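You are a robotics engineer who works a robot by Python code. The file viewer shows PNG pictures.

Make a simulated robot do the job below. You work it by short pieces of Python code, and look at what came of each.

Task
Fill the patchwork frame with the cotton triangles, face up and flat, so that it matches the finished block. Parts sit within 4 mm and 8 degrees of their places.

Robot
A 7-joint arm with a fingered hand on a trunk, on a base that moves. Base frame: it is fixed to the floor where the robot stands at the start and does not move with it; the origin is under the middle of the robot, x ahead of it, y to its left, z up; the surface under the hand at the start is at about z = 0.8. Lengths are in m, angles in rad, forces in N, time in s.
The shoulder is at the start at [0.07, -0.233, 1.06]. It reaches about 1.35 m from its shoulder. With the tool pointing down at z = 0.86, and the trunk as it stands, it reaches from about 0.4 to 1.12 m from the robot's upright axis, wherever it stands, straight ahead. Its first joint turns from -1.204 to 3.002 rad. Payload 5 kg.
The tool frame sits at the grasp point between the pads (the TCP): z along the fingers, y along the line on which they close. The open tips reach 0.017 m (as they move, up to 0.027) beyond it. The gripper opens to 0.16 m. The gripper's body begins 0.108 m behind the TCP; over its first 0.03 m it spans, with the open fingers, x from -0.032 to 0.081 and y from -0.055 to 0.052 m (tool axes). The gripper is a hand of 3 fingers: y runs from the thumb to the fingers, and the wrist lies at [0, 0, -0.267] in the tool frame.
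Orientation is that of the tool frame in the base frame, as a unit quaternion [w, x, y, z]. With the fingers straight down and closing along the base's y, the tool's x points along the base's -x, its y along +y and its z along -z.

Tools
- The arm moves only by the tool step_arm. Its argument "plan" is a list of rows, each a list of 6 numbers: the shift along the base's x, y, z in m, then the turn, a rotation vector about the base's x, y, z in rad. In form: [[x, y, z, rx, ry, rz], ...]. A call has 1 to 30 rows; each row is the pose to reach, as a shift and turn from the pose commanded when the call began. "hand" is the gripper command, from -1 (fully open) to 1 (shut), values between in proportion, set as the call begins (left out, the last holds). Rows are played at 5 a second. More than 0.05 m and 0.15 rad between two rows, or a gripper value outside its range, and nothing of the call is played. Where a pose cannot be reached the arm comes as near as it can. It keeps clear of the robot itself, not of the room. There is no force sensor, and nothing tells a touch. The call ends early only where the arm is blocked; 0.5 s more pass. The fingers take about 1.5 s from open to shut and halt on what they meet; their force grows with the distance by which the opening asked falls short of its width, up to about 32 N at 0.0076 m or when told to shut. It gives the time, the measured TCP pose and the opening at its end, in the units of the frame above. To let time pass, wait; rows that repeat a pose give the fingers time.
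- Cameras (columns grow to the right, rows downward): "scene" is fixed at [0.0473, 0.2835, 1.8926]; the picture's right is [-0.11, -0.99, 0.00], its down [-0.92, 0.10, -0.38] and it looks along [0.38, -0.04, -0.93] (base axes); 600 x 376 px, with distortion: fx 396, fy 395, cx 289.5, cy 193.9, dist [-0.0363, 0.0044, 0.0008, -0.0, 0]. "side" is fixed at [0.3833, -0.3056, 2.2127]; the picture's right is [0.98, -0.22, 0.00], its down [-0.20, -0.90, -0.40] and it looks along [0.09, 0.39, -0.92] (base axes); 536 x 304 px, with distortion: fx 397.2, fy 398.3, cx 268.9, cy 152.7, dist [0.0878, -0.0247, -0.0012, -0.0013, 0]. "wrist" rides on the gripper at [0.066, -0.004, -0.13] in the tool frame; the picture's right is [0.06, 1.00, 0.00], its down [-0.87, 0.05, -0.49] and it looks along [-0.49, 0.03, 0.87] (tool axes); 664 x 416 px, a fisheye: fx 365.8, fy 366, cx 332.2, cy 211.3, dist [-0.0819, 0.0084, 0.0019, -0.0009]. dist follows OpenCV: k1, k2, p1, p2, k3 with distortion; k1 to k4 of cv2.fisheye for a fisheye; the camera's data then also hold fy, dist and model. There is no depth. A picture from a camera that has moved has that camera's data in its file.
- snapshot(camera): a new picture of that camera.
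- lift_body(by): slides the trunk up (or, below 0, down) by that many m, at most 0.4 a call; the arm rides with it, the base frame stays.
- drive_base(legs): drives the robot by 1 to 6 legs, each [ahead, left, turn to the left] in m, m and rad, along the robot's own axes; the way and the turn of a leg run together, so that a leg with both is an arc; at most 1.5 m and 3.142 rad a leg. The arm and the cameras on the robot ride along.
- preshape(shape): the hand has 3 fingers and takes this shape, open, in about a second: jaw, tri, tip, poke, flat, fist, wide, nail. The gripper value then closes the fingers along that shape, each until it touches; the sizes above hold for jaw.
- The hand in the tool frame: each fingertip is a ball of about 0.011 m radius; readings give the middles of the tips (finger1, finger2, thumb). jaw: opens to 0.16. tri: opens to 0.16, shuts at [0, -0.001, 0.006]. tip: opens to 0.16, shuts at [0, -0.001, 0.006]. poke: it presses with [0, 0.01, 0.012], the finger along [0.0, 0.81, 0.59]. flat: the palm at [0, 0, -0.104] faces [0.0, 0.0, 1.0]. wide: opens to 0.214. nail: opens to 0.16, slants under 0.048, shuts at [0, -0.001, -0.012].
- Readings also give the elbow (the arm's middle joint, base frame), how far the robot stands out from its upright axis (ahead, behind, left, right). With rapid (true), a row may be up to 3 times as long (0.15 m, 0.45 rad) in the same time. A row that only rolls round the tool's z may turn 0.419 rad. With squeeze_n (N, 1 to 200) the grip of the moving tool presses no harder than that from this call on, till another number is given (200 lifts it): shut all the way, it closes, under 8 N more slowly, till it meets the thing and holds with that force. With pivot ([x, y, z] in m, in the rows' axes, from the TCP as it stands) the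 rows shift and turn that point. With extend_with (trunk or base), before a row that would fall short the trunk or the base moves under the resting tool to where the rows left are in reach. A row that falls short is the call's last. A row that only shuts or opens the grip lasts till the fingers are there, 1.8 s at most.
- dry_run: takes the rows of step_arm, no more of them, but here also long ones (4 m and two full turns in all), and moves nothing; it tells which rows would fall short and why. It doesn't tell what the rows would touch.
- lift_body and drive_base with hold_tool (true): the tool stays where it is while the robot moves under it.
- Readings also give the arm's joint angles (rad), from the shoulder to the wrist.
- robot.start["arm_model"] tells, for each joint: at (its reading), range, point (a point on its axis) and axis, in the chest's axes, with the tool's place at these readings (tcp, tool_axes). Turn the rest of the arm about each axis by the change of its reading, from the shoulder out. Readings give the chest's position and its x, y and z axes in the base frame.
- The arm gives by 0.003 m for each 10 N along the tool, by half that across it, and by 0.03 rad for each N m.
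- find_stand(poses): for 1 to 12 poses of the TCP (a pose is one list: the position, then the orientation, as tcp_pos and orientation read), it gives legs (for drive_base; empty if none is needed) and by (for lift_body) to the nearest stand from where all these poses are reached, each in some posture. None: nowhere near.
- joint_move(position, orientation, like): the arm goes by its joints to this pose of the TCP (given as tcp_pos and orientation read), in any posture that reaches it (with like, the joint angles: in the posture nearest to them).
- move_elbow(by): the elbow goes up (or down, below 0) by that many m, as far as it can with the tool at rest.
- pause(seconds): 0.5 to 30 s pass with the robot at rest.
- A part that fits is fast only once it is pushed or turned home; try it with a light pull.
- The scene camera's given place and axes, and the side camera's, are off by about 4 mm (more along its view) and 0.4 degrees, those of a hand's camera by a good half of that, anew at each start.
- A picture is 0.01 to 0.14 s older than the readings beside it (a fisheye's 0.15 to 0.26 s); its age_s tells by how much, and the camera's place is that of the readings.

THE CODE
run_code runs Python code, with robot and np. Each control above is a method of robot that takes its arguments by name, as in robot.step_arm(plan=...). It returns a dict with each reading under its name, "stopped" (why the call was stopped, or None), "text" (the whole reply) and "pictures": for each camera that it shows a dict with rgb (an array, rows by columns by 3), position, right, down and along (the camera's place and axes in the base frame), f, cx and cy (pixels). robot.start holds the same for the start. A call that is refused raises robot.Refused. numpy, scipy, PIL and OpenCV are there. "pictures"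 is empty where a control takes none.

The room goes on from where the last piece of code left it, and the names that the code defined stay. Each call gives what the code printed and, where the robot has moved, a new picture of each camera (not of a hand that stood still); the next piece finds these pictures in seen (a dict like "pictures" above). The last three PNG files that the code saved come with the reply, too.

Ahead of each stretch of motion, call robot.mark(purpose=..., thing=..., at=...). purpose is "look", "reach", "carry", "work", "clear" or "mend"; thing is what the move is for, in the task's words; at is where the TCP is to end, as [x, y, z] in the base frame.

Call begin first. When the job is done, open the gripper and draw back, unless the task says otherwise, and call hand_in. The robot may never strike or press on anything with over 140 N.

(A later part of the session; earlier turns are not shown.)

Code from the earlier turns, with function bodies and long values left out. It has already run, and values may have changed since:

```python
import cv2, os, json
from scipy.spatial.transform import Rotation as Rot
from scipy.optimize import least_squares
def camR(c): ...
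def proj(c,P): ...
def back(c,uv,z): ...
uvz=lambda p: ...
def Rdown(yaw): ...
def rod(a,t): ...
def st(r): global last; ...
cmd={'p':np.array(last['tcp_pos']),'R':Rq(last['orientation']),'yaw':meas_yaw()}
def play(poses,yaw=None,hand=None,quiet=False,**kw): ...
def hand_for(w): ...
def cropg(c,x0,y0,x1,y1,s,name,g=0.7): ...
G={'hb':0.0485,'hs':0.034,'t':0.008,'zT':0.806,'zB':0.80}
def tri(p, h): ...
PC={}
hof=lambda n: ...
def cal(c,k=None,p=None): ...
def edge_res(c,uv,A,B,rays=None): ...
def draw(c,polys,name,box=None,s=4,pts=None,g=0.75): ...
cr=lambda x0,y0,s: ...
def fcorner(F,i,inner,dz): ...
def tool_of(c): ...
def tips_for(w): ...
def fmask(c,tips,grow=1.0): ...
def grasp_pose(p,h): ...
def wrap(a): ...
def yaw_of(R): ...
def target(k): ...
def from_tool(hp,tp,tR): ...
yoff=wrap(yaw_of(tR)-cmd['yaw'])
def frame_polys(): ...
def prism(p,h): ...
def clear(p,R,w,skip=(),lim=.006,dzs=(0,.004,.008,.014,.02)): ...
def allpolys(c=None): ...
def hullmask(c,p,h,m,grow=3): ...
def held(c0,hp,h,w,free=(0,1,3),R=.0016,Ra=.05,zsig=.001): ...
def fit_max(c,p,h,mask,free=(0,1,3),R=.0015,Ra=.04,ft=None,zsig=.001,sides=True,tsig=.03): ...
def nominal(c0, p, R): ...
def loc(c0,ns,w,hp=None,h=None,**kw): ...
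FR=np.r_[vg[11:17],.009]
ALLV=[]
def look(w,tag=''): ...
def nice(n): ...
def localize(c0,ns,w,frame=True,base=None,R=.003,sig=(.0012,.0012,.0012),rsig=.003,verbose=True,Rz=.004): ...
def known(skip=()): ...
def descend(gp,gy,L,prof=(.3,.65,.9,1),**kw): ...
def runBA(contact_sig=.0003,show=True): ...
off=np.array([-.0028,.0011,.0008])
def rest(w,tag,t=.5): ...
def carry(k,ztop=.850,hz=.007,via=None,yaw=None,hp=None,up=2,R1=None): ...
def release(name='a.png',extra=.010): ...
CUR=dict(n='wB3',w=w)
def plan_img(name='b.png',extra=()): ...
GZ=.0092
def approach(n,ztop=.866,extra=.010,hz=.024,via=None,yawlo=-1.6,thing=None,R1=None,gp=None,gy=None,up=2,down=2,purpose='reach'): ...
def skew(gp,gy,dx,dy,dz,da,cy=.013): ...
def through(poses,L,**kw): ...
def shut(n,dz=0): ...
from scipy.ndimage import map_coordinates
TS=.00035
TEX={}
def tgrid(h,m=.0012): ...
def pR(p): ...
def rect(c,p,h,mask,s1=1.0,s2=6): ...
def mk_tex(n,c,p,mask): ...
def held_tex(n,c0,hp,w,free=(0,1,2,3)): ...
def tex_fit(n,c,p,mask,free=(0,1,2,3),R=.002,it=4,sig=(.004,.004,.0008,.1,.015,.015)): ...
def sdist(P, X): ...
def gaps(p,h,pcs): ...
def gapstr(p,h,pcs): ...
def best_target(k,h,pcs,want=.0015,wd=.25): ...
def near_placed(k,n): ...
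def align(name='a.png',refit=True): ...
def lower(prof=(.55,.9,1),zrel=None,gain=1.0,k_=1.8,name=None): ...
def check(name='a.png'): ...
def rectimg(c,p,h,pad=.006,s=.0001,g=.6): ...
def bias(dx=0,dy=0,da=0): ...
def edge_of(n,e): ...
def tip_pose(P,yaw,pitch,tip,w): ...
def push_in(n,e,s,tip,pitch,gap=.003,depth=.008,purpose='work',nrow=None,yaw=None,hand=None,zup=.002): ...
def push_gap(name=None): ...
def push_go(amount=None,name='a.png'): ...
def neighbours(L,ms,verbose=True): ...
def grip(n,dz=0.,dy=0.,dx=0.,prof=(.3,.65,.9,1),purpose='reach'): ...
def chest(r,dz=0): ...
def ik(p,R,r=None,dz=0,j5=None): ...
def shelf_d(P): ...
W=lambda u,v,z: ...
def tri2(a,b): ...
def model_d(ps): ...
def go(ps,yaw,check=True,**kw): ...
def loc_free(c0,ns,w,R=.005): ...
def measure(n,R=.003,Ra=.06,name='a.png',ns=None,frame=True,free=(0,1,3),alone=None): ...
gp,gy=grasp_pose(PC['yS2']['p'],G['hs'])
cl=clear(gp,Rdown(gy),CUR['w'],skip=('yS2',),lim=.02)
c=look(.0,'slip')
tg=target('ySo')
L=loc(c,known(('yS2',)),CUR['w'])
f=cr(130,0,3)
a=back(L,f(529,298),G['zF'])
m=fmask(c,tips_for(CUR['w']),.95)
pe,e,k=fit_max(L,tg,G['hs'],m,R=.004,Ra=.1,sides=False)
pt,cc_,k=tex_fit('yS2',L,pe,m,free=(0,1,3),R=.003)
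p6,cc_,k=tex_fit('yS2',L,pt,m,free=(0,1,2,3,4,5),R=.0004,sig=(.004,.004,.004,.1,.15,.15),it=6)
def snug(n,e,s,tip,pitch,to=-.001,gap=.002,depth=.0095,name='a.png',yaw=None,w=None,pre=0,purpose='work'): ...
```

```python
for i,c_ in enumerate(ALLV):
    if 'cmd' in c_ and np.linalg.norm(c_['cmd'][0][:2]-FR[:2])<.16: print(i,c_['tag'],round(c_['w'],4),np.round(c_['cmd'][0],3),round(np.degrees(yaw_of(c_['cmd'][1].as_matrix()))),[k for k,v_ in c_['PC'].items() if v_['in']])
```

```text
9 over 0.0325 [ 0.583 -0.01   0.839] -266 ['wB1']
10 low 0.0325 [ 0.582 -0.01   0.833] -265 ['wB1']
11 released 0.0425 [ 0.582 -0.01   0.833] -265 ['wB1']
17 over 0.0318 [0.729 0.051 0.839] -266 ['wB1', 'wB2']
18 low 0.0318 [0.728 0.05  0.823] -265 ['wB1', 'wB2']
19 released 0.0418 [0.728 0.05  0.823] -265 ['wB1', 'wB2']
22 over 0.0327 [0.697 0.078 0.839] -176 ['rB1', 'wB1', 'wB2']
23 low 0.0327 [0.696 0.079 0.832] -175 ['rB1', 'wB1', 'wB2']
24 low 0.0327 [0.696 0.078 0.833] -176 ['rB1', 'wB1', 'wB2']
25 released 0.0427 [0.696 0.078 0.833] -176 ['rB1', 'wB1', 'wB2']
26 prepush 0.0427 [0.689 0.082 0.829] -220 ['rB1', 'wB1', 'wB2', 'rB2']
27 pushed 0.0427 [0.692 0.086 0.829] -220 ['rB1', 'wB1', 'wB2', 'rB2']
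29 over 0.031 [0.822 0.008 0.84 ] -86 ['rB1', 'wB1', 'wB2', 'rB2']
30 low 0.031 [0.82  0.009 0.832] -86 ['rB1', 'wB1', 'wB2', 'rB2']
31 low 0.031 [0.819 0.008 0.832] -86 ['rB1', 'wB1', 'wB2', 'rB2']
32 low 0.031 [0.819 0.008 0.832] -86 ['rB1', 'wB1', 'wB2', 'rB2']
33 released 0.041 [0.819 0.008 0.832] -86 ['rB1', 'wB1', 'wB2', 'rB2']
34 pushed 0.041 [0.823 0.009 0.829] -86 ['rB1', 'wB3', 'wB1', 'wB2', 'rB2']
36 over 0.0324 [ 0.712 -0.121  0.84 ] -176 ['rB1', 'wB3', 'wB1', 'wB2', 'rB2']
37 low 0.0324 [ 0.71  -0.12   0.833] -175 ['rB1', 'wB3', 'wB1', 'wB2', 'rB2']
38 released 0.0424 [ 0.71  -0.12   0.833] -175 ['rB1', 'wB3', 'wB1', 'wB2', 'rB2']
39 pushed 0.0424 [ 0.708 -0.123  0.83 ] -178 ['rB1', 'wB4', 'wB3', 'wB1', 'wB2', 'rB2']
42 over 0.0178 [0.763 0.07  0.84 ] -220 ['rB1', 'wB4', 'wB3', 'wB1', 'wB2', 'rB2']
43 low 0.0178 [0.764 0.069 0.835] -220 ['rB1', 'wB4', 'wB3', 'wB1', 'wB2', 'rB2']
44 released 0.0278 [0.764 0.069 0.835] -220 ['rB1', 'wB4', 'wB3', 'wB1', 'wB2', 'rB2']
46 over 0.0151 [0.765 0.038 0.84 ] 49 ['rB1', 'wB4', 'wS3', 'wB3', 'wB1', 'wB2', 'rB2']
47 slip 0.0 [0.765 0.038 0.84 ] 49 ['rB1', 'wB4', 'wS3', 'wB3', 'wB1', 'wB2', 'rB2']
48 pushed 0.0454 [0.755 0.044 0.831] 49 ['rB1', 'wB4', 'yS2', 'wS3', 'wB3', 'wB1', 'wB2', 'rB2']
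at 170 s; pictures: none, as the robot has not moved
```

```python
import time
from scipy.sparse import lil_matrix
def texpts(n,L,p,mask):
    T,MT=TEX[n];H,M=rect(L,p,hof(n),mask);Gd,_=tgrid(hof(n));P=Gd[M&MT];mu=P.mean(0);w_,v_=np.linalg.eigh(np.cov(P[:,:2].T))
    Q=np.array([mu+np.r_[v_[:,j]*np.sqrt(2*w_[j])*s,0] for j in (0,1) for s in (-1,1)]);return Q,proj(L,Q@pR(p).T+p[:3])
def view_obs(i,poses,heldn=None):
    c_=ALLV[i];c1=nominal(c_,c_['cmd'][0]+off,Rot.from_euler('z',yoff)*c_['cmd'][1]);base=fmask(c1,tips_for(c_['w']),1.08)
    if heldn: hullmask(cal(c1),from_tool(np.array([0,-(heldn/2-.0044),.0095,0]),*tool_of(c1)),heldn,base,5)
    sv={n:dict(v_) for n,v_ in PC.items()}
    try:
        for n in PC: PC[n]=dict(PC[n],p=poses.get(n,np.r_[0,0,0,0,0,0.]),**{'in':sv[n].get('in') if n in poses else None})
        L=localize(c1,list(poses),c_['w'],base=base,verbose=False);tx=[]
        for n in poses:
            if n not in TEX: continue
            q,cc_,k=tex_fit(n,L,poses[n],base,free=(0,1,2,3,4,5),R=.0018,it=3,sig=(.004,.004,.002,.05,.012,.012))
            if cc_>.55 and k>2500: tx.append((n,*texpts(n,L,q,base),cc_,k))
    finally:
        PC.update(sv)
    return dict(i=i,L=L,c=cal(c1),tp=tool_of(c1)[0],tx=tx,EE=L['EE'])
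def pz_(p): q=np.array(p);q[2]=G['zF'];return q
cur={n:v_['p'].copy() for n,v_ in PC.items() if v_.get('in')}
old=lambda i,n:pz_(ALLV[i]['PC'][n]['p'])
EP={}  # view -> piece -> (epoch, pose)
for i in (19,22,24,25,26,27,29,32,33,34,37,38,39,42,43,44,47,48):
    e={'wB1':(0 if i<27 else 1,cur['wB1']),'wB2':(0,cur['wB2']),'rB1':(0 if i<48 else 1,cur['rB1'])}
    if i>=25: e['rB2']=(0,old(26,'rB2')) if i<27 else (1,cur['rB2'])
    if i>=33: e['wB3']=(0,old(34,'wB3')-[.001,0,0,0,0,0]) if i<34 else (1,cur['wB3'])
    if i>=39: e['wB4']=(1,cur['wB4'])
    if i==38: e['wB4']=(0,pz_(target('wNR')+[-.0005,.0028,0,-.034,0,0]))
    if i>=44: e['wS3']=(0 if i<48 else 1,cur['wS3'])
    if i>=47: e['yS2']=(0,np.r_[pt[:4],0,0]) if i<48 else (1,cur['yS2'])
    EP[i]=e
t0=time.time();VO=[]
for i in EP:
    hn=(G['hb'] if ALLV[i]['w']>.025 else G['hs']) if ALLV[i]['tag'] in('over','low') else None
    v=view_obs(i,{n:e[1] for n,e in EP[i].items()},hn);VO.append(v);print(i,[(t[0],t[3],t[4]) for t in v['tx']],round(time.time()-t0))
```

```text
19 [('rB1', 0.94, 16440)] 4
22 [('rB1', 0.91, 14122)] 7
24 [('rB1', 0.9, 13833)] 10
25 [('rB1', 0.91, 14135), ('rB2', 0.94, 16459)] 15
26 [('rB1', 0.94, 15733), ('rB2', 0.93, 16512)] 21
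27 [('rB1', 0.94, 15774), ('rB2', 0.92, 16082)] 26
29 [('rB1', 0.95, 15928), ('rB2', 0.92, 12197)] 31
32 [('rB1', 0.95, 16012), ('rB2', 0.92, 12761)] 36
33 [('rB1', 0.95, 15982), ('rB2', 0.92, 12584), ('wB3', 0.68, 16244)] 42
34 [('rB1', 0.95, 16091), ('rB2', 0.94, 13634), ('wB3', 0.7, 16199)] 48
37 [('rB1', 0.95, 16441), ('rB2', 0.9, 16512)] 51
38 [('rB1', 0.95, 16441), ('rB2', 0.9, 16512), ('wB4', 0.71, 16500)] 58
39 [('rB1', 0.93, 12762), ('rB2', 0.81, 7738), ('wB4', 0.69, 16037)] 64
42 [('rB2', 0.9, 3219), ('wB3', 0.67, 7587), ('wB4', 0.76, 16512)] 70
43 [('rB2', 0.9, 5009), ('wB3', 0.68, 8471), ('wB4', 0.76, 16512)] 76
44 [('rB1', 0.83, 2595), ('rB2', 0.92, 8196), ('wB3', 0.68, 8481), ('wB4', 0.76, 16512), ('wS3', 0.67, 7366)] 83
47 [('rB1', 0.83, 7192), ('rB2', 0.95, 10988), ('wB3', 0.56, 7030)] 88
48 [('rB1', 0.88, 10480), ('rB2', 0.9, 6438), ('wS3', 0.63, 6801), ('yS2', 0.93, 7113)] 96
at 170 s; pictures: none, as the robot has not moved
```

```python
def ba(VO,EP,intr=True,verbose=True):
    keys=sorted({(n,e[0]) for v in VO for n,e in EP[v['i']].items()});P0={k:[e[1] for v in VO for n,e in EP[v['i']].items() if (n,e[0])==k][0] for k in keys};tn=sorted(TEX)
    nV=len(VO);iF=6*nV;iP=iF+12;iS=iP+3*len(keys);N=iS+len(tn);FR0=FR.copy();z00=G['z0']
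    def unpack(x):
        g=x[iF:iP];F=FR0.copy();F[3]+=g[0];F[4]+=g[1];F[6]+=g[2];zF=G['zF']+g[3];Pp={k:P0[k]+np.r_[x[iP+3*j:iP+3*j+2],0,x[iP+3*j+2]*25,0,0] for j,k in enumerate(keys)}
        for k in Pp: Pp[k][2]=zF
        return F,zF,z00+g[4],Pp,dict(zip(tn,1+x[iS:]*20)),g
    def camv(j,x,g):
        v=VO[j];y=x[6*j:6*j+6];Rd=Rot.from_rotvec(y[3:]*5).as_matrix();cc=v['c'];c2=dict(cc);c2['right'],c2['down'],c2['along']=camR(cc)@Rd.T;c2['position']=v['tp']+y[:3]+Rd@(cc['position']-v['tp'])
        c2['f']=cc['f']*(1+g[5]*5);c2['fy']=cc['fy']*(1+g[5]*5+g[6]);c2['dist']=[cc['dist'][0]+g[7]*5]+list(cc['dist'][1:]);c2['cx']=cc['cx']+g[8]*500;c2['cy']=cc['cy']+g[9]*500;return c2
    def rv(j,x,U_):
        F,zF,z0_,Pp,S,g=U_;v=VO[j];c2=camv(j,x,g);out=[];lab=[]
        for nm,A,B,uv,rc,sg in v['EE']:
            if nm[0]=='F':
                i,inn,dz=map(int,nm[1:]);AB=[fcorner(F,k%4,inn,0) for k in (i,i+1)]
                if dz:
                    for P in AB: P[2]=F[5]-F[6] if inn else z0_
            else:
                X0=tri(EP[v['i']][nm][1],hof(nm));i=int(np.argmin(np.linalg.norm(X0-A,axis=1)));p=Pp[(nm,EP[v['i']][nm][0])];X=tri(p,hof(nm));X=X.mean(0)+(X-X.mean(0))*(1+g[10]*20);AB=[X[i],X[(i+1)%3]];sg=.6
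            out.append(edge_res(c2,uv,*AB)/sg/np.sqrt(max(1,len(uv)/4)));lab.append(nm)
        for n,Q,uv,cc_,k in v['tx']:
            p=Pp[(n,EP[v['i']][n][0])];ct=np.array([hof(n)/3,0,0]);out.append((proj(c2,((Q-ct)*S[n]+ct)@pR(p).T+p[:3])-uv).ravel()/(.12 if cc_>.8 else .2));lab.append('T'+n)
        out.append(x[6*j:6*j+6]/np.r_[[.0012]*3,[.004/5]*3]);lab.append('prior');return out,lab
    sg_=np.array([.001,.001,.001,.002,.001]+([.0004,.0005,.0004,.001,.001] if intr else [1e-6]*5)+[.0004,1e-3])
    def res(x):
        U_=unpack(x);return np.concatenate([np.concatenate(rv(j,x,U_)[0]) for j in range(nV)]+[x[iF:iP]/sg_,x[iP:iS]/.003,x[iS:]/.0003])
    x=np.zeros(N)
    for j,v in enumerate(VO): x[6*j:6*j+6]=v['L']['x']*np.r_[1,1,1,.2,.2,.2]
    U_=unpack(x);ln=[len(np.concatenate(rv(j,x,U_)[0])) for j in range(nV)];Sp=lil_matrix((len(res(x)),N),dtype=int);o=0
    for j in range(nV): Sp[o:o+ln[j],6*j:6*j+6]=1;Sp[o:o+ln[j],iF:]=1;o+=ln[j]
    for j in range(iF,N): Sp[o+j-iF,j]=1
    from scipy.optimize._numdiff import approx_derivative,group_columns
    gr=group_columns(Sp);jac=lambda x:approx_derivative(res,x,abs_step=1e-6,method='2-point',sparsity=(Sp,gr)).toarray()
    oo=least_squares(res,x,jac=jac,loss='soft_l1',f_scale=1,x_scale=1e-3,max_nfev=15);U_=unpack(oo.x)
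    if verbose:
        print('cost',round(oo.cost,1),'globals',np.round(U_[5]*1e3,2),'scales',{k:round(float(s),4) for k,s in U_[4].items()})
        for j,v in enumerate(VO):
            o_,lab=rv(j,oo.x,U_);print(v['i'],np.round(oo.x[6*j:6*j+6]*np.r_[[1e3]*3,[5e3]*3],1),'vs',np.round((oo.x[6*j:6*j+3]-v['L']['x'][:3])*1e3,1),[(l,round(float(np.sqrt(np.mean(r_**2))),1)) for r_,l in zip(o_,lab) if np.sqrt(np.mean(r_**2))>1.3])
        for k,p in U_[3].items():
            d=p-target(PC[k[0]]['in']);print(k,'u,v',np.round(uvz(d)[:2]*1e3,1),round(wrap(d[3])*1e3))
    return U_,oo
t0=time.time();UB,oo=ba(VO,EP,intr=False);print(time.time()-t0);UB2,oo2=ba(VO,EP,intr=True,verbose=False);print(oo2.cost,np.round(UB2[5]*1e3,2))
```

```text
cost 856.0 globals [ 0.08  0.33 -0.56 -0.47  0.12  0.   -0.    0.    0.   -0.    0.18 -0.  ] scales {'rB1': 1.0088, 'rB2': 1.0033, 'wB3': 1.006, 'wB4': 1.0039, 'wS3': 0.9981, 'yS2': 1.0053}
19 [ 1.4 -1.1 -0.7  2.6 -0.3 -4.7] vs [ 0.5  0.1 -0.1] [('wB1', 2.5), ('rB1', 1.5)]
22 [ 0.8 -0.8  0.1  0.9  1.6 -4.3] vs [ 0.4 -0.3  0.3] [('F210', 2.3), ('F200', 1.6)]
24 [ 0.2 -0.6 -0.1  0.8  5.1 -3.5] vs [ 0.4 -0.1  0.1] [('rB1', 1.4), ('F210', 1.9), ('F200', 1.9)]
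25 [ 0.2 -0.6  0.   1.3  4.6 -3.4] vs [ 0.6 -0.3  0.2] [('rB2', 1.6)]
26 [ 0.2 -1.  -0.2 -1.1  1.2 -2.1] vs [-0.1 -0.2  0.2] [('wB1', 1.3), ('wB1', 1.4), ('wB2', 2.3), ('rB2', 1.9), ('rB2', 1.4), ('rB2', 2.0)]
27 [ 0.4 -0.3 -0.6 -1.8  0.6  0.1] vs [ 0.3 -0.5  0.4] [('wB2', 2.5), ('rB2', 1.9)]
29 [ 0.4 -1.4  0.1 -2.  -5.2  3.9] vs [ 0.4 -0.1 -0.2] []
32 [ 0.8 -0.1  0.3 -2.5 -7.3  4.6] vs [ 0.4  0.1 -0.2] [('F210', 1.8)]
33 [ 0.6 -0.5  0.1 -2.1 -6.3  4.2] vs [ 0.2  0.1 -0.1] [('F210', 1.9)]
34 [ 0.6 -0.6  0.6 -1.6 -0.5  3.8] vs [ 0.2 -0.1 -0.6] [('wB3', 1.7), ('F210', 1.6)]
37 [ 0.3 -0.6 -0.6 -1.8  3.6 -0.1] vs [-0.1 -0.6 -1.1] [('rB2', 2.2), ('F110', 2.7)]
38 [ 0.7 -0.4 -1.1 -1.8  3.6 -0.3] vs [-0.2 -0.8 -1.2] [('rB2', 2.2), ('F110', 1.9)]
39 [ 0.2 -0.7 -0.   3.8  3.4 -2.5] vs [-0.4 -0.4 -0.9] [('rB2', 1.6), ('rB2', 2.2), ('F110', 1.6), ('F100', 1.8)]
42 [-0.3  0.4 -1.   2.9 -0.6  1.1] vs [ 0.1  0.  -0.4] [('rB1', 1.4), ('rB1', 2.8), ('rB2', 2.5)]
43 [ 0.6 -0.3 -0.2  2.5  0.5 -0.1] vs [ 0.2 -0.3 -0.1] [('rB1', 2.8), ('rB2', 1.3), ('wB3', 1.4)]
44 [ 0.6 -0.4 -0.3  2.7  1.3 -0.3] vs [ 0.3 -0.5  0. ] [('rB2', 1.5), ('wB3', 1.5), ('wS3', 1.3)]
47 [ 1.6 -0.4 -1.7  1.1 -4.9 -0.6] vs [-0.9 -0.5  0.3] [('rB1', 2.6), ('rB2', 2.8), ('rB2', 1.9), ('wB3', 1.6), ('F200', 1.4), ('TwB3', 1.5)]
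48 [ 1.2 -0.9 -0.8 -0.6  0.6 -1.1] vs [-0.9 -0.7  0.2] [('rB1', 1.8), ('rB2', 2.6), ('rB2', 2.0), ('wB3', 1.9), ('wB3', 1.9), ('wS3', 1.7), ('wS3', 2.9)]
('rB1', 0) u,v [0.4 0.6] 21
('rB1', 1) u,v [0.2 0.5] 18
('rB2', 0) u,v [-0.1 -1.7] 11
('rB2', 1) u,v [0.1 2.1] 4
('wB1', 0) u,v [0.5 0.2] -11
('wB1', 1) u,v [0.2 0. ] 5
('wB2', 0) u,v [1.2 1.6] -10
('wB3', 0) u,v [-1.  -0.1] 9
('wB3', 1) u,v [-0.1  0.5] 8
('wB4', 0) u,v [-1.8  1.4] -34
('wB4', 1) u,v [-0.1  0.2] -7
('wS3', 0) u,v [ 2.2 -0.5] 20
('wS3', 1) u,v [ 2.1 -0.2] 10
('yS2', 0) u,v [ 2.2 -0.8] -8
('yS2', 1) u,v [ 0.8 -0.7] 17
445.4017426967621
849.1268294748104 [-0.15  0.17 -0.8  -0.47  0.38 -0.05 -0.42  0.2   0.86  0.16  0.14  0.  ]
at 170 s; pictures: none, as the robot has not moved
```

```python
F_,zF_,_,Pp,S_,_=UB;FR[3:]=F_[3:];G['zF']=float(zF_);SC={k:float(s) for k,s in S_.items()}
for (n,e),p in sorted(Pp.items()): PC[n]['p']=p.copy()
def rect(c,p,h,mask,s1=1.0,s2=6,S=1.):
    Gd,ins=tgrid(h);ct=np.array([h/3,0,0]);uv=proj(c,((Gd-ct)*S+ct)@pR(p).T+p[:3]).astype(np.float32)
    if 'lg' not in c: c['lg']=np.log(c['rgb'].astype(np.float32).mean(2)+12)
    I=cv2.remap(c['lg'],uv[...,0],uv[...,1],cv2.INTER_CUBIC);M=(cv2.remap((mask>0).astype(np.float32),uv[...,0],uv[...,1],cv2.INTER_LINEAR,borderValue=1)<.01)&ins&(np.hypot(uv[...,0]-332,uv[...,1]-211)<345)
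    Mf=M.astype(np.float32);bl=lambda X,s:cv2.GaussianBlur(X*Mf,(0,0),s)/(cv2.GaussianBlur(Mf,(0,0),s)+1e-4)
    H=bl(I,s1)-bl(I,s2*.6);H=H/np.sqrt(bl(H*H,9)+.008**2)
    return H*Mf,M
def tex_fit(n,c,p,mask,free=(0,1,2,3),R=.002,it=3,sig=(.004,.004,.0008,.1,.015,.015),sub=3):
    T,MT=TEX[n];h=hof(n);S=SC.get(n,1.004);ct=np.array([h/3,0,0]);p=np.array(p,float);pp=p.copy();Gd,_=tgrid(h);free=list(free);sig=np.array(sig)
    H,M=rect(c,p,h,mask,S=S)
    if (M&MT).sum()<800: return p,0.,int((M&MT).sum())
    k=int(R/TS)
    if k:
        C=cv2.matchTemplate(np.pad(H,k).astype(np.float32),T.astype(np.float32),cv2.TM_CCORR)/M.sum();ii,jj=np.mgrid[-k:k+1,-k:k+1];j=np.argmax(C-.001*(ii*ii+jj*jj))
        p[:3]+=pR(p)[:,:2]@np.array([ii.ravel()[j],jj.ravel()[j]])*TS*[1,1,0]
    scl=np.array([1e-3,1e-3,2e-3,.02,.04,.04]);I_=np.eye(len(free))
    for _ in range(it):
        H,M=rect(c,p,h,mask,S=S);MM=cv2.erode((M&MT).astype(np.uint8),np.ones((3,3)))>0;P=((Gd[MM]-ct)*S+ct)[::sub];t=T[MM][::sub];Rp=pR(p);nrm=Rp[:,2];cp=c['position']
        if len(P)<100: return p,0.,len(P)
        def res(x):
            q=p.copy();q[free]+=x*scl[free];W_=P@pR(q).T+q[:3];D=W_-cp;W_=cp+D*(((p[:3]-cp)@nrm)/(D@nrm))[:,None];Q=((W_-p[:3])@Rp-ct)/S+ct
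            return map_coordinates(H,[(Q[:,0]+.002)/TS,(Q[:,1]+h+.002)/TS],order=1)-t
        x=np.zeros(len(free));wp=2/np.sqrt(sub)*scl[free]/sig[free]
        for _2 in range(5):
            r0=res(x);J=np.stack([(res(x+e*.1)-res(x-e*.1))/.2 for e in I_],1);w_=1/np.sqrt(1+(r0/.7)**2)
            dx=-np.linalg.solve(J.T@(J*w_[:,None])+np.diag(wp**2),J.T@(w_*r0)+wp**2*(x+(p-pp)[free]/scl[free]));x+=dx*1.3
            if np.abs(dx).max()<.004: break
        p[free]+=x*scl[free]
    H,M=rect(c,p,h,mask,S=S);MM=M&MT
    return p,round(float(np.corrcoef(H[MM],T[MM])[0,1]),2),int(MM.sum())
def texpts(n,L,p,mask):
    T,MT=TEX[n];h=hof(n);S=SC.get(n,1.004);H,M=rect(L,p,h,mask,S=S);Gd,_=tgrid(h);P=Gd[M&MT];mu=P.mean(0);w_,v_=np.linalg.eigh(np.cov(P[:,:2].T));ct=np.array([h/3,0,0])
    Q=np.array([mu+np.r_[v_[:,j]*np.sqrt(2*w_[j])*s,0] for j in (0,1) for s in (-1,1)]);Q=(Q-ct)*S+ct;return Q,proj(L,Q@pR(p).T+p[:3])
def refine(L,ns,loose=(),verbose=True):
    # joint fit: camera by rim edges and cloth patterns; each seen piece may have shifted a little (loose ones a lot)
    tx=[]
    for n in ns:
        if n not in TEX or not PC[n].get('in'): continue
        q,cc_,k=tex_fit(n,L,PC[n]['p'],L['base'],free=(0,1,2,3,4,5),R=.003 if n in loose else .0018,sig=(.004,.004,.002,.05,.012,.012))
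        if cc_>.52 and k>2000: tx.append((n,*texpts(n,L,q,L['base']),cc_,k))
    EE=[e for e in L['EE'] if e[0][0]=='F' or e[0] not in TEX];x0=L['x']
    def mk(y):
        Rd=Rot.from_rotvec(y[3:6]).as_matrix();c2=dict(L);c2['right'],c2['down'],c2['along']=camR(L)@Rd.T;c2['position']=L['tp']+y[:3]+Rd@(L['position']-L['tp']);c2['tp']=L['tp']+y[:3];c2['tR']=Rd@L['tR'];return c2
    def pose(j,y):
        n=tx[j][0];p=PC[n]['p'].copy();d=y[6+3*j:9+3*j];v=lambda a:np.array([np.cos(a),np.sin(a)])*hof(n)/3;p[:2]+=d[:2]+v(p[3])-v(p[3]+d[2]*30);p[3]+=d[2]*30;return p
    sp=np.repeat([.003 if t[0] in loose else .00022 for t in tx],3)
    def rs(y):
        c2=mk(y);Rc=camR(c2);o=[edge_res(c2,uv,A,B,rc@Rc)/(sg if nm[0]=='F' else .7)/np.sqrt(max(1,len(uv)/4)) for nm,A,B,uv,rc,sg in EE]
        for j,(n,Q,uv,cc_,k) in enumerate(tx):
            p=pose(j,y);o.append((proj(c2,Q@pR(p).T+p[:3])-uv).ravel()/(.12 if cc_>.8 else .2))
        return np.concatenate(o+[y[6:]/sp,np.repeat((x0+y[:6])/np.r_[[.0012]*3,[.004]*3],9)/3])
    oo=least_squares(rs,np.zeros(6+3*len(tx)),loss='soft_l1',f_scale=1,x_scale=1e-3,max_nfev=25);L2=mk(oo.x);L2['x']=x0+oo.x[:6];L2['seen']={t[0]:pose(j,oo.x) for j,t in enumerate(tx)};L2['cc']={t[0]:t[3] for t in tx}
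    if verbose: print('refined',np.round(oo.x[:6]*1e3,1),' '.join(f"{PC[t[0]]['in']}:{np.round(oo.x[6+3*j:8+3*j]*1e3,1)},{round(oo.x[8+3*j]*3e4)}" for j,t in enumerate(tx)))
    return L2
def locf(c,w,skip=(),hp=None,h=None,loose=()):
    ns=[m for m in known(skip) if PC[m].get('in')];L=loc(c,[m for m in ns if m[0]=='w' and m not in loose],w,hp,h,verbose=False);return refine(L,ns,loose)
t0=time.time();L=locf(CUR['pic'],CUR['w']);print(time.time()-t0,L['x']);CUR['Lr']=L
def report():
    for n,v_ in PC.items():
        if v_.get('in'):
            d=(tri(v_['p'],hof(n))-tri(target(v_['in']),hof(n))).mean(0);print(v_['in'],np.round(uvz(d)[:2]*1e3,1),round(np.degrees(wrap(v_['p'][3]-target(v_['in'])[3])),1),end='; ')
    print()
report()
```

```text
refined [-0.2 -0.2  0.   0.5 -0.7 -0.1] rBb:[-0.  0.],0 ySo:[-0. -0.],-1 wF:[0.1 0. ],2 rBa:[0.  0.1],2
3.831948757171631 [ 0.00116793 -0.00096189 -0.00084809 -0.00097065  0.00032154 -0.00204697]
rBb [0.4 0.3] 1.0; wNR [-0.2  0.1] -0.4; ySo [ 0.8 -0.9] 1.0; wF [ 2.2 -0.2] 0.6; wFR [-0.2  0.6] 0.4; wFL [ 0.1 -0. ] 0.3; wNL [1.  1.7] -0.6; rBa [0.1 2.1] 0.2;
at 170 s; pictures: none, as the robot has not moved
```

```python
def align(name='a.png',refit=True):
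    n,k,w=CUR['n'],CUR['k'],CUR['wh'];c=CUR['pic'];h=hof(n)
    if refit:
        h0=np.r_[CUR['hp'][:2],CUR.get('z0',.0095),CUR['hp'][3]]
        he,e,_=held(c,h0,h,w);ht,cc_,cn=held_tex(n,c,h0,w,(0,1,2,3,4,5))
        print('held tex',np.round(ht*1e3,1),cc_,cn,'edges',np.round(he[:4]*1e3,1),e,'open',last['opening'])
        CUR['hp']=ht[:4] if cc_>.35 else he[:4];CUR['tilt']=ht[4:];CUR['cc']=cc_
    hp=CUR['hp'];L=locf(c,w,(n,),hp,h);CUR['L']=L;pw=from_tool(hp,L['tp'],L['tR']);CUR['pw']=pw
    nb={m:L['seen'].get(m,PC[m]['p']) for m in near_placed(k,n)};CUR['nb']=nb;tg=best_target(k,h,nb,want=CUR.get('want',.0014));CUR['tg']=tg;d=tg-target(k)
    err=pw-tg-CUR.get('bias',0);err[3]=wrap(err[3]);CUR['err']=err
    print('aim off nominal uv',np.round(uvz(d)[:2]*1e3,1),round(d[3]*1e3),gapstr(tg,h,nb))
    print('err xy',np.round(err[:2]*1e3,2),'yaw',round(err[3]*1e3,1),'tp',np.round(L['tp'],4),'gaps now',gapstr(pw,h,nb))
    if name: return draw(L,frame_polys()+[tri(nb.get(m,v_['p']),hof(m)) for m,v_ in PC.items() if v_.get('in') and m!=n]+[tri(pw,h)],name,(130,0,550,340),3)
def adopt(L,loose=()):
    for m,p in L['seen'].items():
        a=1 if m in loose or np.linalg.norm(tri(p,hof(m))-tri(PC[m]['p'],hof(m)),axis=1).max()>.0009 else .35;PC[m]['p']=PC[m]['p']+(p-PC[m]['p'])*a
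def check(name='a.png'):
    n,k=CUR['n'],CUR['k'];h=hof(n);tg=target(k);PC[n]['p']=np.r_[CUR['pw'][:2],G['zF'],CUR['pw'][3],0,0];L=locf(CUR['pic'],CUR['w'],(n,));p0=PC[n]['p']
    pe,e,cn=fit_max(L,p0,h,L['base'],R=.0024,sides=False);p,cc_,_=tex_fit(n,L,p0,L['base'],free=(0,1,3),R=.003)
    p6,c6,_=tex_fit(n,L,p if cc_>.35 else pe,L['base'],free=(0,1,2,3,4,5),R=.0004,sig=(.004,.004,.006,.1,.15,.15),it=6);CUR['p6']=p6;hh=tri(p6,h)[:,2]-G['zF'];CUR['flat']=cc_>.45 and np.abs(hh).max()<.003
    print('tex',cc_,'edges-tex',np.round((pe-p)[[0,1,3]]*1e3,1),round(e,2),'corner heights',np.round(hh*1e3,1),c6,'FLAT' if CUR['flat'] else 'NOT FLAT?')
    if cc_<=.35: p=pe
    adopt(L);nb={m:PC[m]['p'] for m in near_placed(k,n)};d=(tri(p,h)-tri(tg,h)).mean(0);s=p-CUR['pw'];tR=L['tR']
    print('placed',k,'err uv',np.round(uvz(d)[:2]*1e3,2),round(wrap(p[3]-tg[3])*1e3,1),'slide in tool axes',np.round((tR.T@np.r_[s[:2],0])[:2]*1e3,2),round(wrap(s[3])*1e3,1),'gaps',gapstr(p,h,nb));PC[n]['p']=p;CUR['Lr']=L
    if name: return draw(L,[tri(p,h)],name,(190,20,490,320),3.5)
def push_gap(name=None):
    d=CUR['push'];n=d['n'];lo=[n]+[m for m in near_placed(PC[n]['in'],n) if min(gaps(PC[n]['p'],hof(n),{m:PC[m]['p']})[m])<.001 and d.get('chain',True)];L=locf(CUR['pic'],CUR['w'],loose=lo);CUR['Lr']=L;adopt(L,lo)
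    if n not in L['seen']: PC[n]['p']=fit_max(L,PC[n]['p'],hof(n),L['base'],R=.0024)[0]
    p=PC[n]['p'];A,t,no=edge_of(n,d['e']);F=np.array(last['fingertips']);T=F[2:] if d['tip']=='thumb' else F[:2];P=L['tp']+T@L['tR'].T
    d['gap']=float(((P[:,:2]-A)@no).mean()-d['rr']);d['no']=no;tg=target(PC[n]['in']);e_=(tri(p,hof(n))-tri(tg,hof(n)))[:,:2]
    d['out']=float(e_[{'hyp':[1,2],'L':[0,1],'R':[0,2]}[d['e']]].mean(0)@no);nb={m:PC[m]['p'] for m in near_placed(PC[n]['in'],n)}
    print('cc',L['cc'].get(n),'tip gap',round(d['gap']*1e3,2),'tip z',np.round(P[:,2],4),'edge out of place',round(d['out']*1e3,2),gapstr(p,hof(n),nb));report()
    if name: draw(L,frame_polys()+[tri(v_['p'],hof(m)) for m,v_ in PC.items() if v_.get('in')],name,(130,0,550,340),3)
ZREL=.8340
approach('yB1',ztop=.860,hz=.028)
L=loc(CUR['hov'],[m for m in known(('yB1','yB2'))],CUR['w'],sig=(.002,.002,.002));CUR['L']=L;print(L['tp'])
draw(L,allpolys(L),'a.png',(100,0,580,340),2.6);cropg(L,200,20,460,320,4,'b.png',.8)
```

```text
t 174.1 stopped None tcp [0.4298, 0.2851, 0.8549] q [0.001, 0.324, 0.946, -0.001] open 0.045 elbow uvz [0.5301 0.4126 1.357 ] J [1.56, 0.649, -1.922, 2.042, -1.258, -0.173, 2.896]
loc [ 1.5 -2.   0. ] [ 1.4 -1.8  0.5  1.6  2.4  3.7] sd [0.22 0.25 0.21] n 80 med 0.24 []
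[0.43044555 0.28463522 0.85471495]
at 175 s; pictures: scene, wrist, side, a.png, b.png
```

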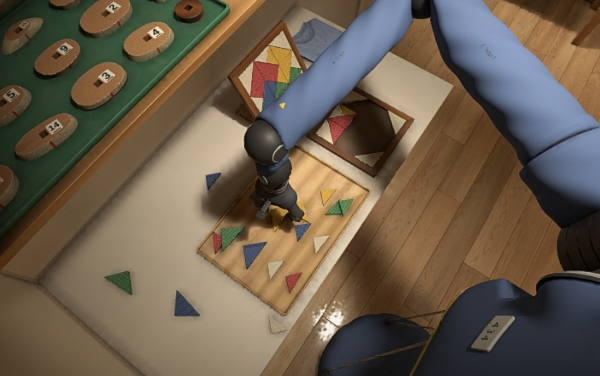

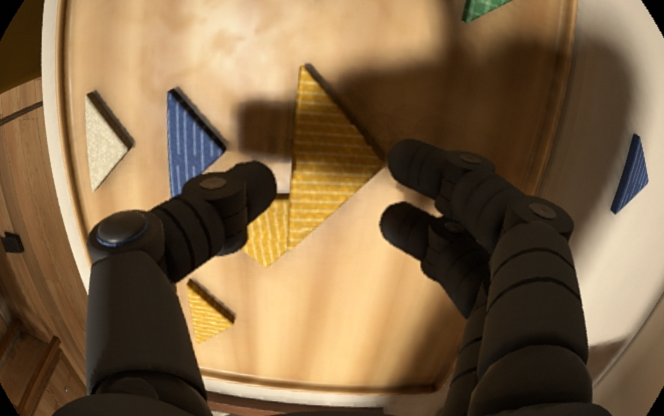

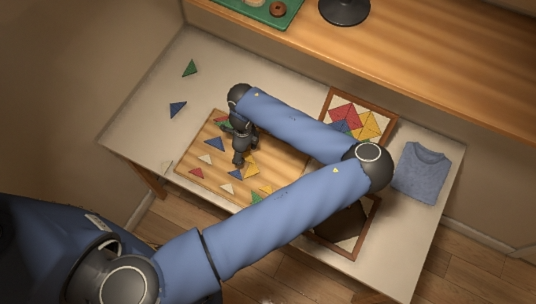

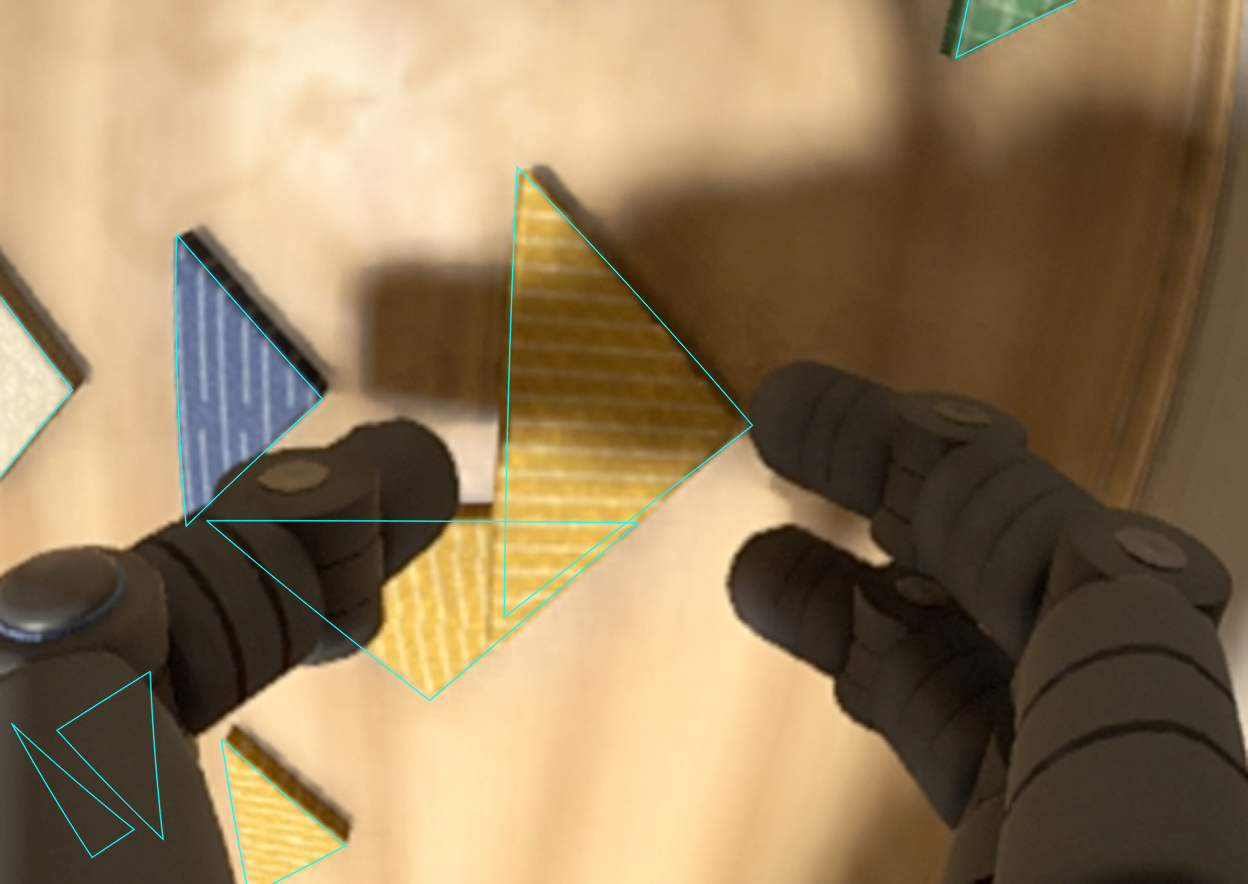

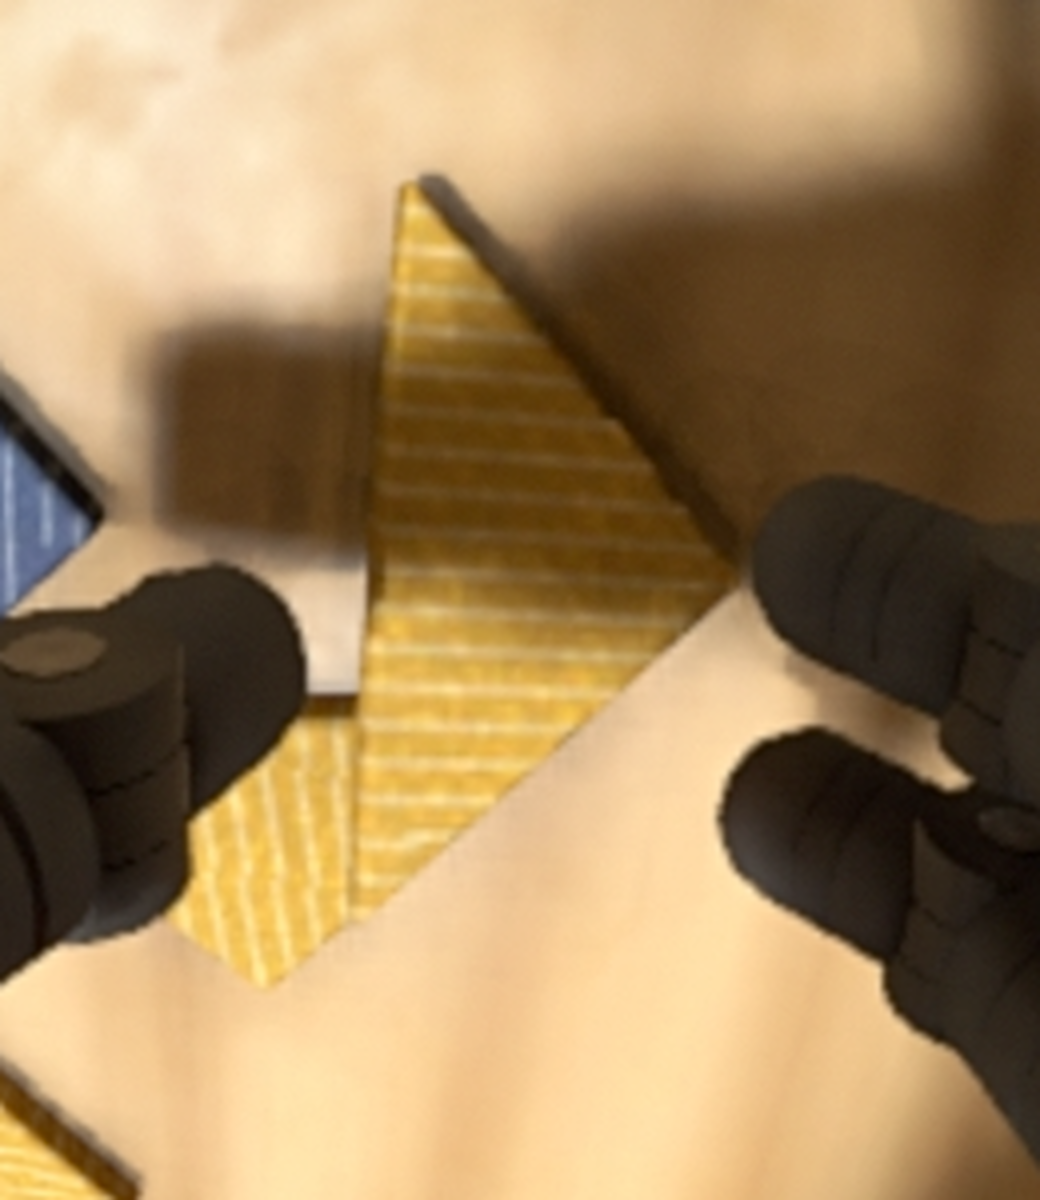

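```python
f=cr(200,20,4);obs=[(L,0,0,f(737,571)),(L,1,0,f(404,183)),(L,2,0,f(357,926))]
def lean_pose(x,h,edge,floor):
    # x = hyp-mid xy and yaw of the flat piece, and the angle it is raised by about one bottom edge
    p=np.array([x[0],x[1],floor+G['t'],x[2],0,0]);X,Xb=prism(p,h);i,j={'L':(0,1),'R':(0,2),'hyp':(1,2)}[edge];ax=(Xb[j]-Xb[i]);ax/=np.linalg.norm(ax);k=3-i-j
    if np.cross(ax,Xb[k]-Xb[i])[2]<0: ax=-ax
    Rr=rod(ax,x[3]);o=Rr@(p[:3]-Xb[i])+Xb[i];Rt=Rr@pR(p);return to_p(o,Rt)
def to_p(o,Rt):
    nz=Rt[:,2];a=np.cross([0,0,1.],nz);s=np.linalg.norm(a);a=a/s*np.arcsin(s) if s>1e-9 else a;Rz=Rot.from_rotvec(a).as_matrix().T@Rt;yw=np.arctan2(Rz[1,0],Rz[0,0]);t=Rz.T@a;return np.r_[o,yw,t[:2]]
oo_=least_squares(lambda x:np.concatenate([proj(c_,tri(lean_pose(x,G['hb'],'L',.8043),G['hb'])[i])-uv for c_,i,_,uv in obs]),[.4176,.2716,.912,.2]);print(oo_.x,np.round(oo_.fun,1))
p=lean_pose(oo_.x,G['hb'],'L',.8043);print(np.round(p,4));q,e,k=fit_max(L,p,G['hb'],L['base'],R=.0008,Ra=.01,free=(0,1,2,3,4,5),zsig=.0006,tsig=.012,sides=False);print(np.round(q,4),e,k)
Xb=prism(q,G['hb'])[1];print(np.round(Xb,4))
Y=tri(PC['yB2']['p'],G['hb']);
for i,j in ((0,2),(1,2)):
    s_=np.linspace(0,1,400)[:,None];P=Xb[i]+(Xb[j]-Xb[i])*s_;ins=sdist(P[:,:2],Y[:,:2])<0;print('lowest over yB2',np.round(P[ins][:,2].min()-G['zT'],4) if ins.any() else None)
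draw(L,[tri(q,G['hb'])],'a.png',(200,20,460,320),4)
def grasp6(p,h,gz=GZ):
    Rp=pR(p);R=Rot.from_matrix(np.stack([Rp[:,1],Rp[:,0],-Rp[:,2]],1));return p[:3]+Rp@np.array([h/2-.0052,0,gz]),R
gp,gR=grasp6(q,G['hb']);print(gp,np.round(gp+gR.apply(tips_for(CUR['w'])),4),clear(gp,gR,CUR['w'],skip=('yB1',),lim=.01))
```

```text
[0.41721632 0.26742449 0.878133   0.29093798] [ 1.1  1.8 -1.2 -1.6  0.1  0.1]
[ 0.4168  0.2717  0.8237  0.8781 -0.2057  0.2057]
[ 0.4166  0.2717  0.8239  0.876  -0.2116  0.1866] 0.3308498191570064 [62, 88, 62]
[[0.4479 0.3045 0.8054]
 [0.3804 0.2982 0.8042]
 [0.4536 0.2396 0.8242]]
lowest over yB2 -0.0002
lowest over yB2 0.0051
[0.42828449 0.28812681 0.82928804] [[0.4388 0.3205 0.8137]
 [0.4617 0.3022 0.82  ]
 [0.4058 0.2606 0.831 ]] {}
at 175 s; pictures: a.png
```

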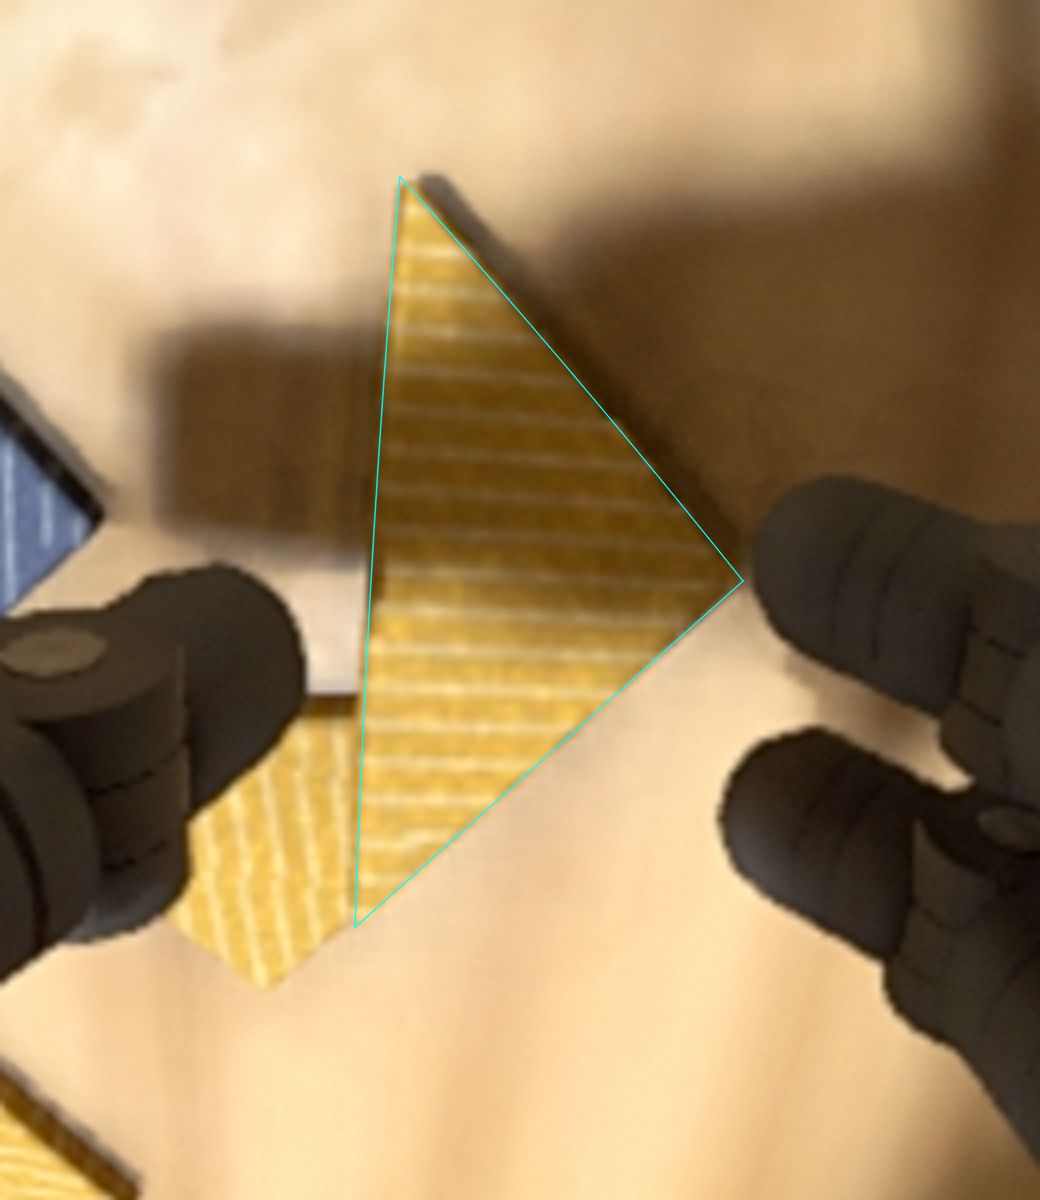

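```python
PC['yB1']['p']=q;mk_tex('yB1',L,q,L['base'])
gp,gy=grasp_pose(q,G['hb']);gp[2]=G['zT']+GZ+.001;gp+=Rdown(gy).apply([0,-.0005,0]);print(clear(gp,Rdown(gy),CUR['w'],lim=.005))
dv=Rdown(gy).apply([.031,.016,0])
robot.mark(purpose='reach',thing=nice('yB1'),at=(gp+dv).tolist())
descend(gp,gy,L);p0=cmd['p'].copy()
r=play([(p0+dv*s,cmd['R']) for s in (.03,.15,.38,.65,.88,1)],hand=hand_for(.0365),squeeze_n=1)
c=rest(r['opening'],'drawn');CUR['hov']=c;CUR['w']=r['opening']
PC['yB1']['p']=np.r_[q[:2]+dv[:2]*.93,G['zT'],q[3],0,0]
im=measure('yB1',R=.004,Ra=.12,ns=['bS1','wS2','yS1','bS2'])
```

```text
{(0, 'yB1'): 4.6, (1, 'yB1'): 3.0, (2, 'yB1'): 3.9}
t 175.7 stopped None tcp [0.4274, 0.2871, 0.8246] q [0.0, 0.342, 0.94, -0.002] open 0.045 elbow uvz [0.5229 0.417  1.3342] J [1.513, 0.639, -1.929, 2.009, -1.236, -0.208, 2.909]
t 177.5 stopped None tcp [0.4135, 0.3188, 0.8267] q [0.001, 0.342, 0.94, -0.001] open 0.0376 elbow uvz [0.494  0.4322 1.336 ] J [1.529, 0.576, -1.925, 1.967, -1.237, -0.178, 2.934]
loc [ 1.5 -1.5  2. ] [ 1.2 -0.9  1.9 -2.3  1.8  5.5] sd [0.24 0.31 0.18] n 45 med 0.15 []
yB1 moved [  3.3  -2.9   0.  -21.7] 0.217 [108, 69, 50] z by size 3.5 tp [0.4145 0.3187 0.826 ]
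clear {}
at 178 s; pictures: scene, wrist, side, a.png
```

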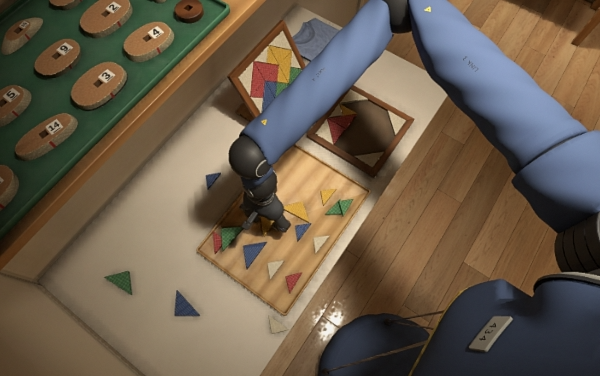

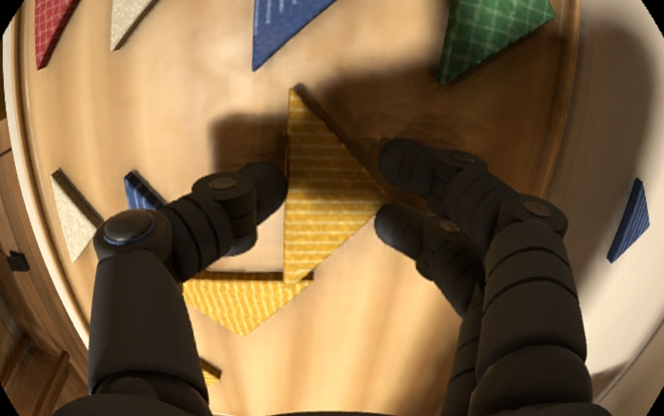

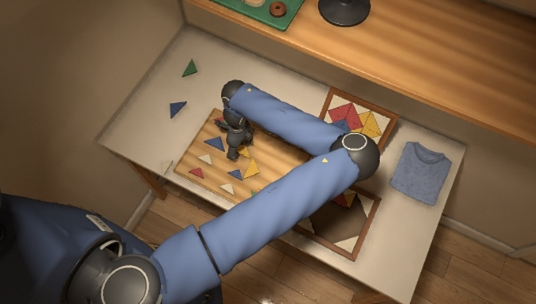

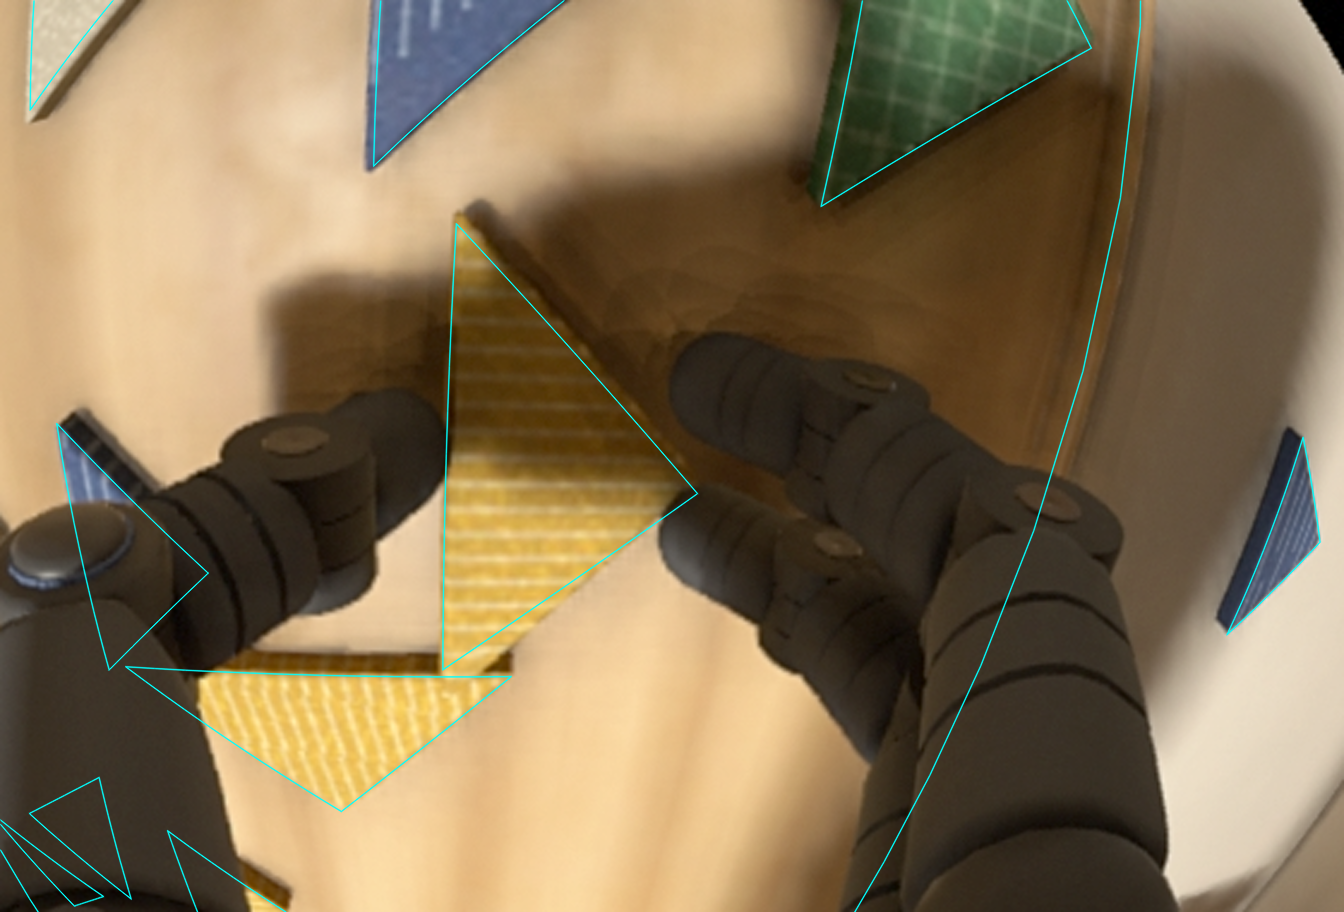

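```python
Ly=L;qy=q.copy();mk_tex('yB1',Ly,qy,Ly['base']);L2=CUR['L']
f=cr(100,0,2.4);obs=[(0,f(700,478)),(1,f(457,213)),(2,f(441,708))]
oo_=least_squares(lambda x:np.concatenate([proj(L2,tri(lean_pose(x,G['hb'],'L',.8043),G['hb'])[i])-uv for i,uv in obs]),[.404,.298,.87,.2]);print(oo_.x,np.round(oo_.fun,1))
p=lean_pose(oo_.x,G['hb'],'L',.8043);p6,cc_,k=tex_fit('yB1',L2,p,L2['base'],free=(0,1,2,3,4,5),R=.002,sig=(.004,.004,.004,.1,.1,.1),it=6);print(np.round(p6,4),cc_);Xb=prism(p6,G['hb'])[1];print(np.round(Xb,4),sdist(Xb[:,:2],tri(PC['yB2']['p'],G['hb'])[:,:2]))
print(last['fingertips']);draw(L2,[tri(p6,G['hb']),tri(PC['yB2']['p'],G['hb'])],'a.png',(200,50,460,350),4)
```

```text
[0.40587475 0.29768507 0.8591166  0.24827335] [-0.3  1.3 -0.4 -1.1  0.8 -0.1]
[ 0.4056  0.3008  0.8219  0.8643 -0.143   0.1616] 0.93
[[0.4368 0.3342 0.8044]
 [0.3692 0.329  0.8053]
 [0.4421 0.2682 0.8189]] [0.058417   0.0981967  0.00374539]
[[0.0146, 0.0301, 0.0061], [-0.0144, 0.0315, 0.0069], [0.0002, -0.0298, 0.0054]]
at 178 s; pictures: a.png
```

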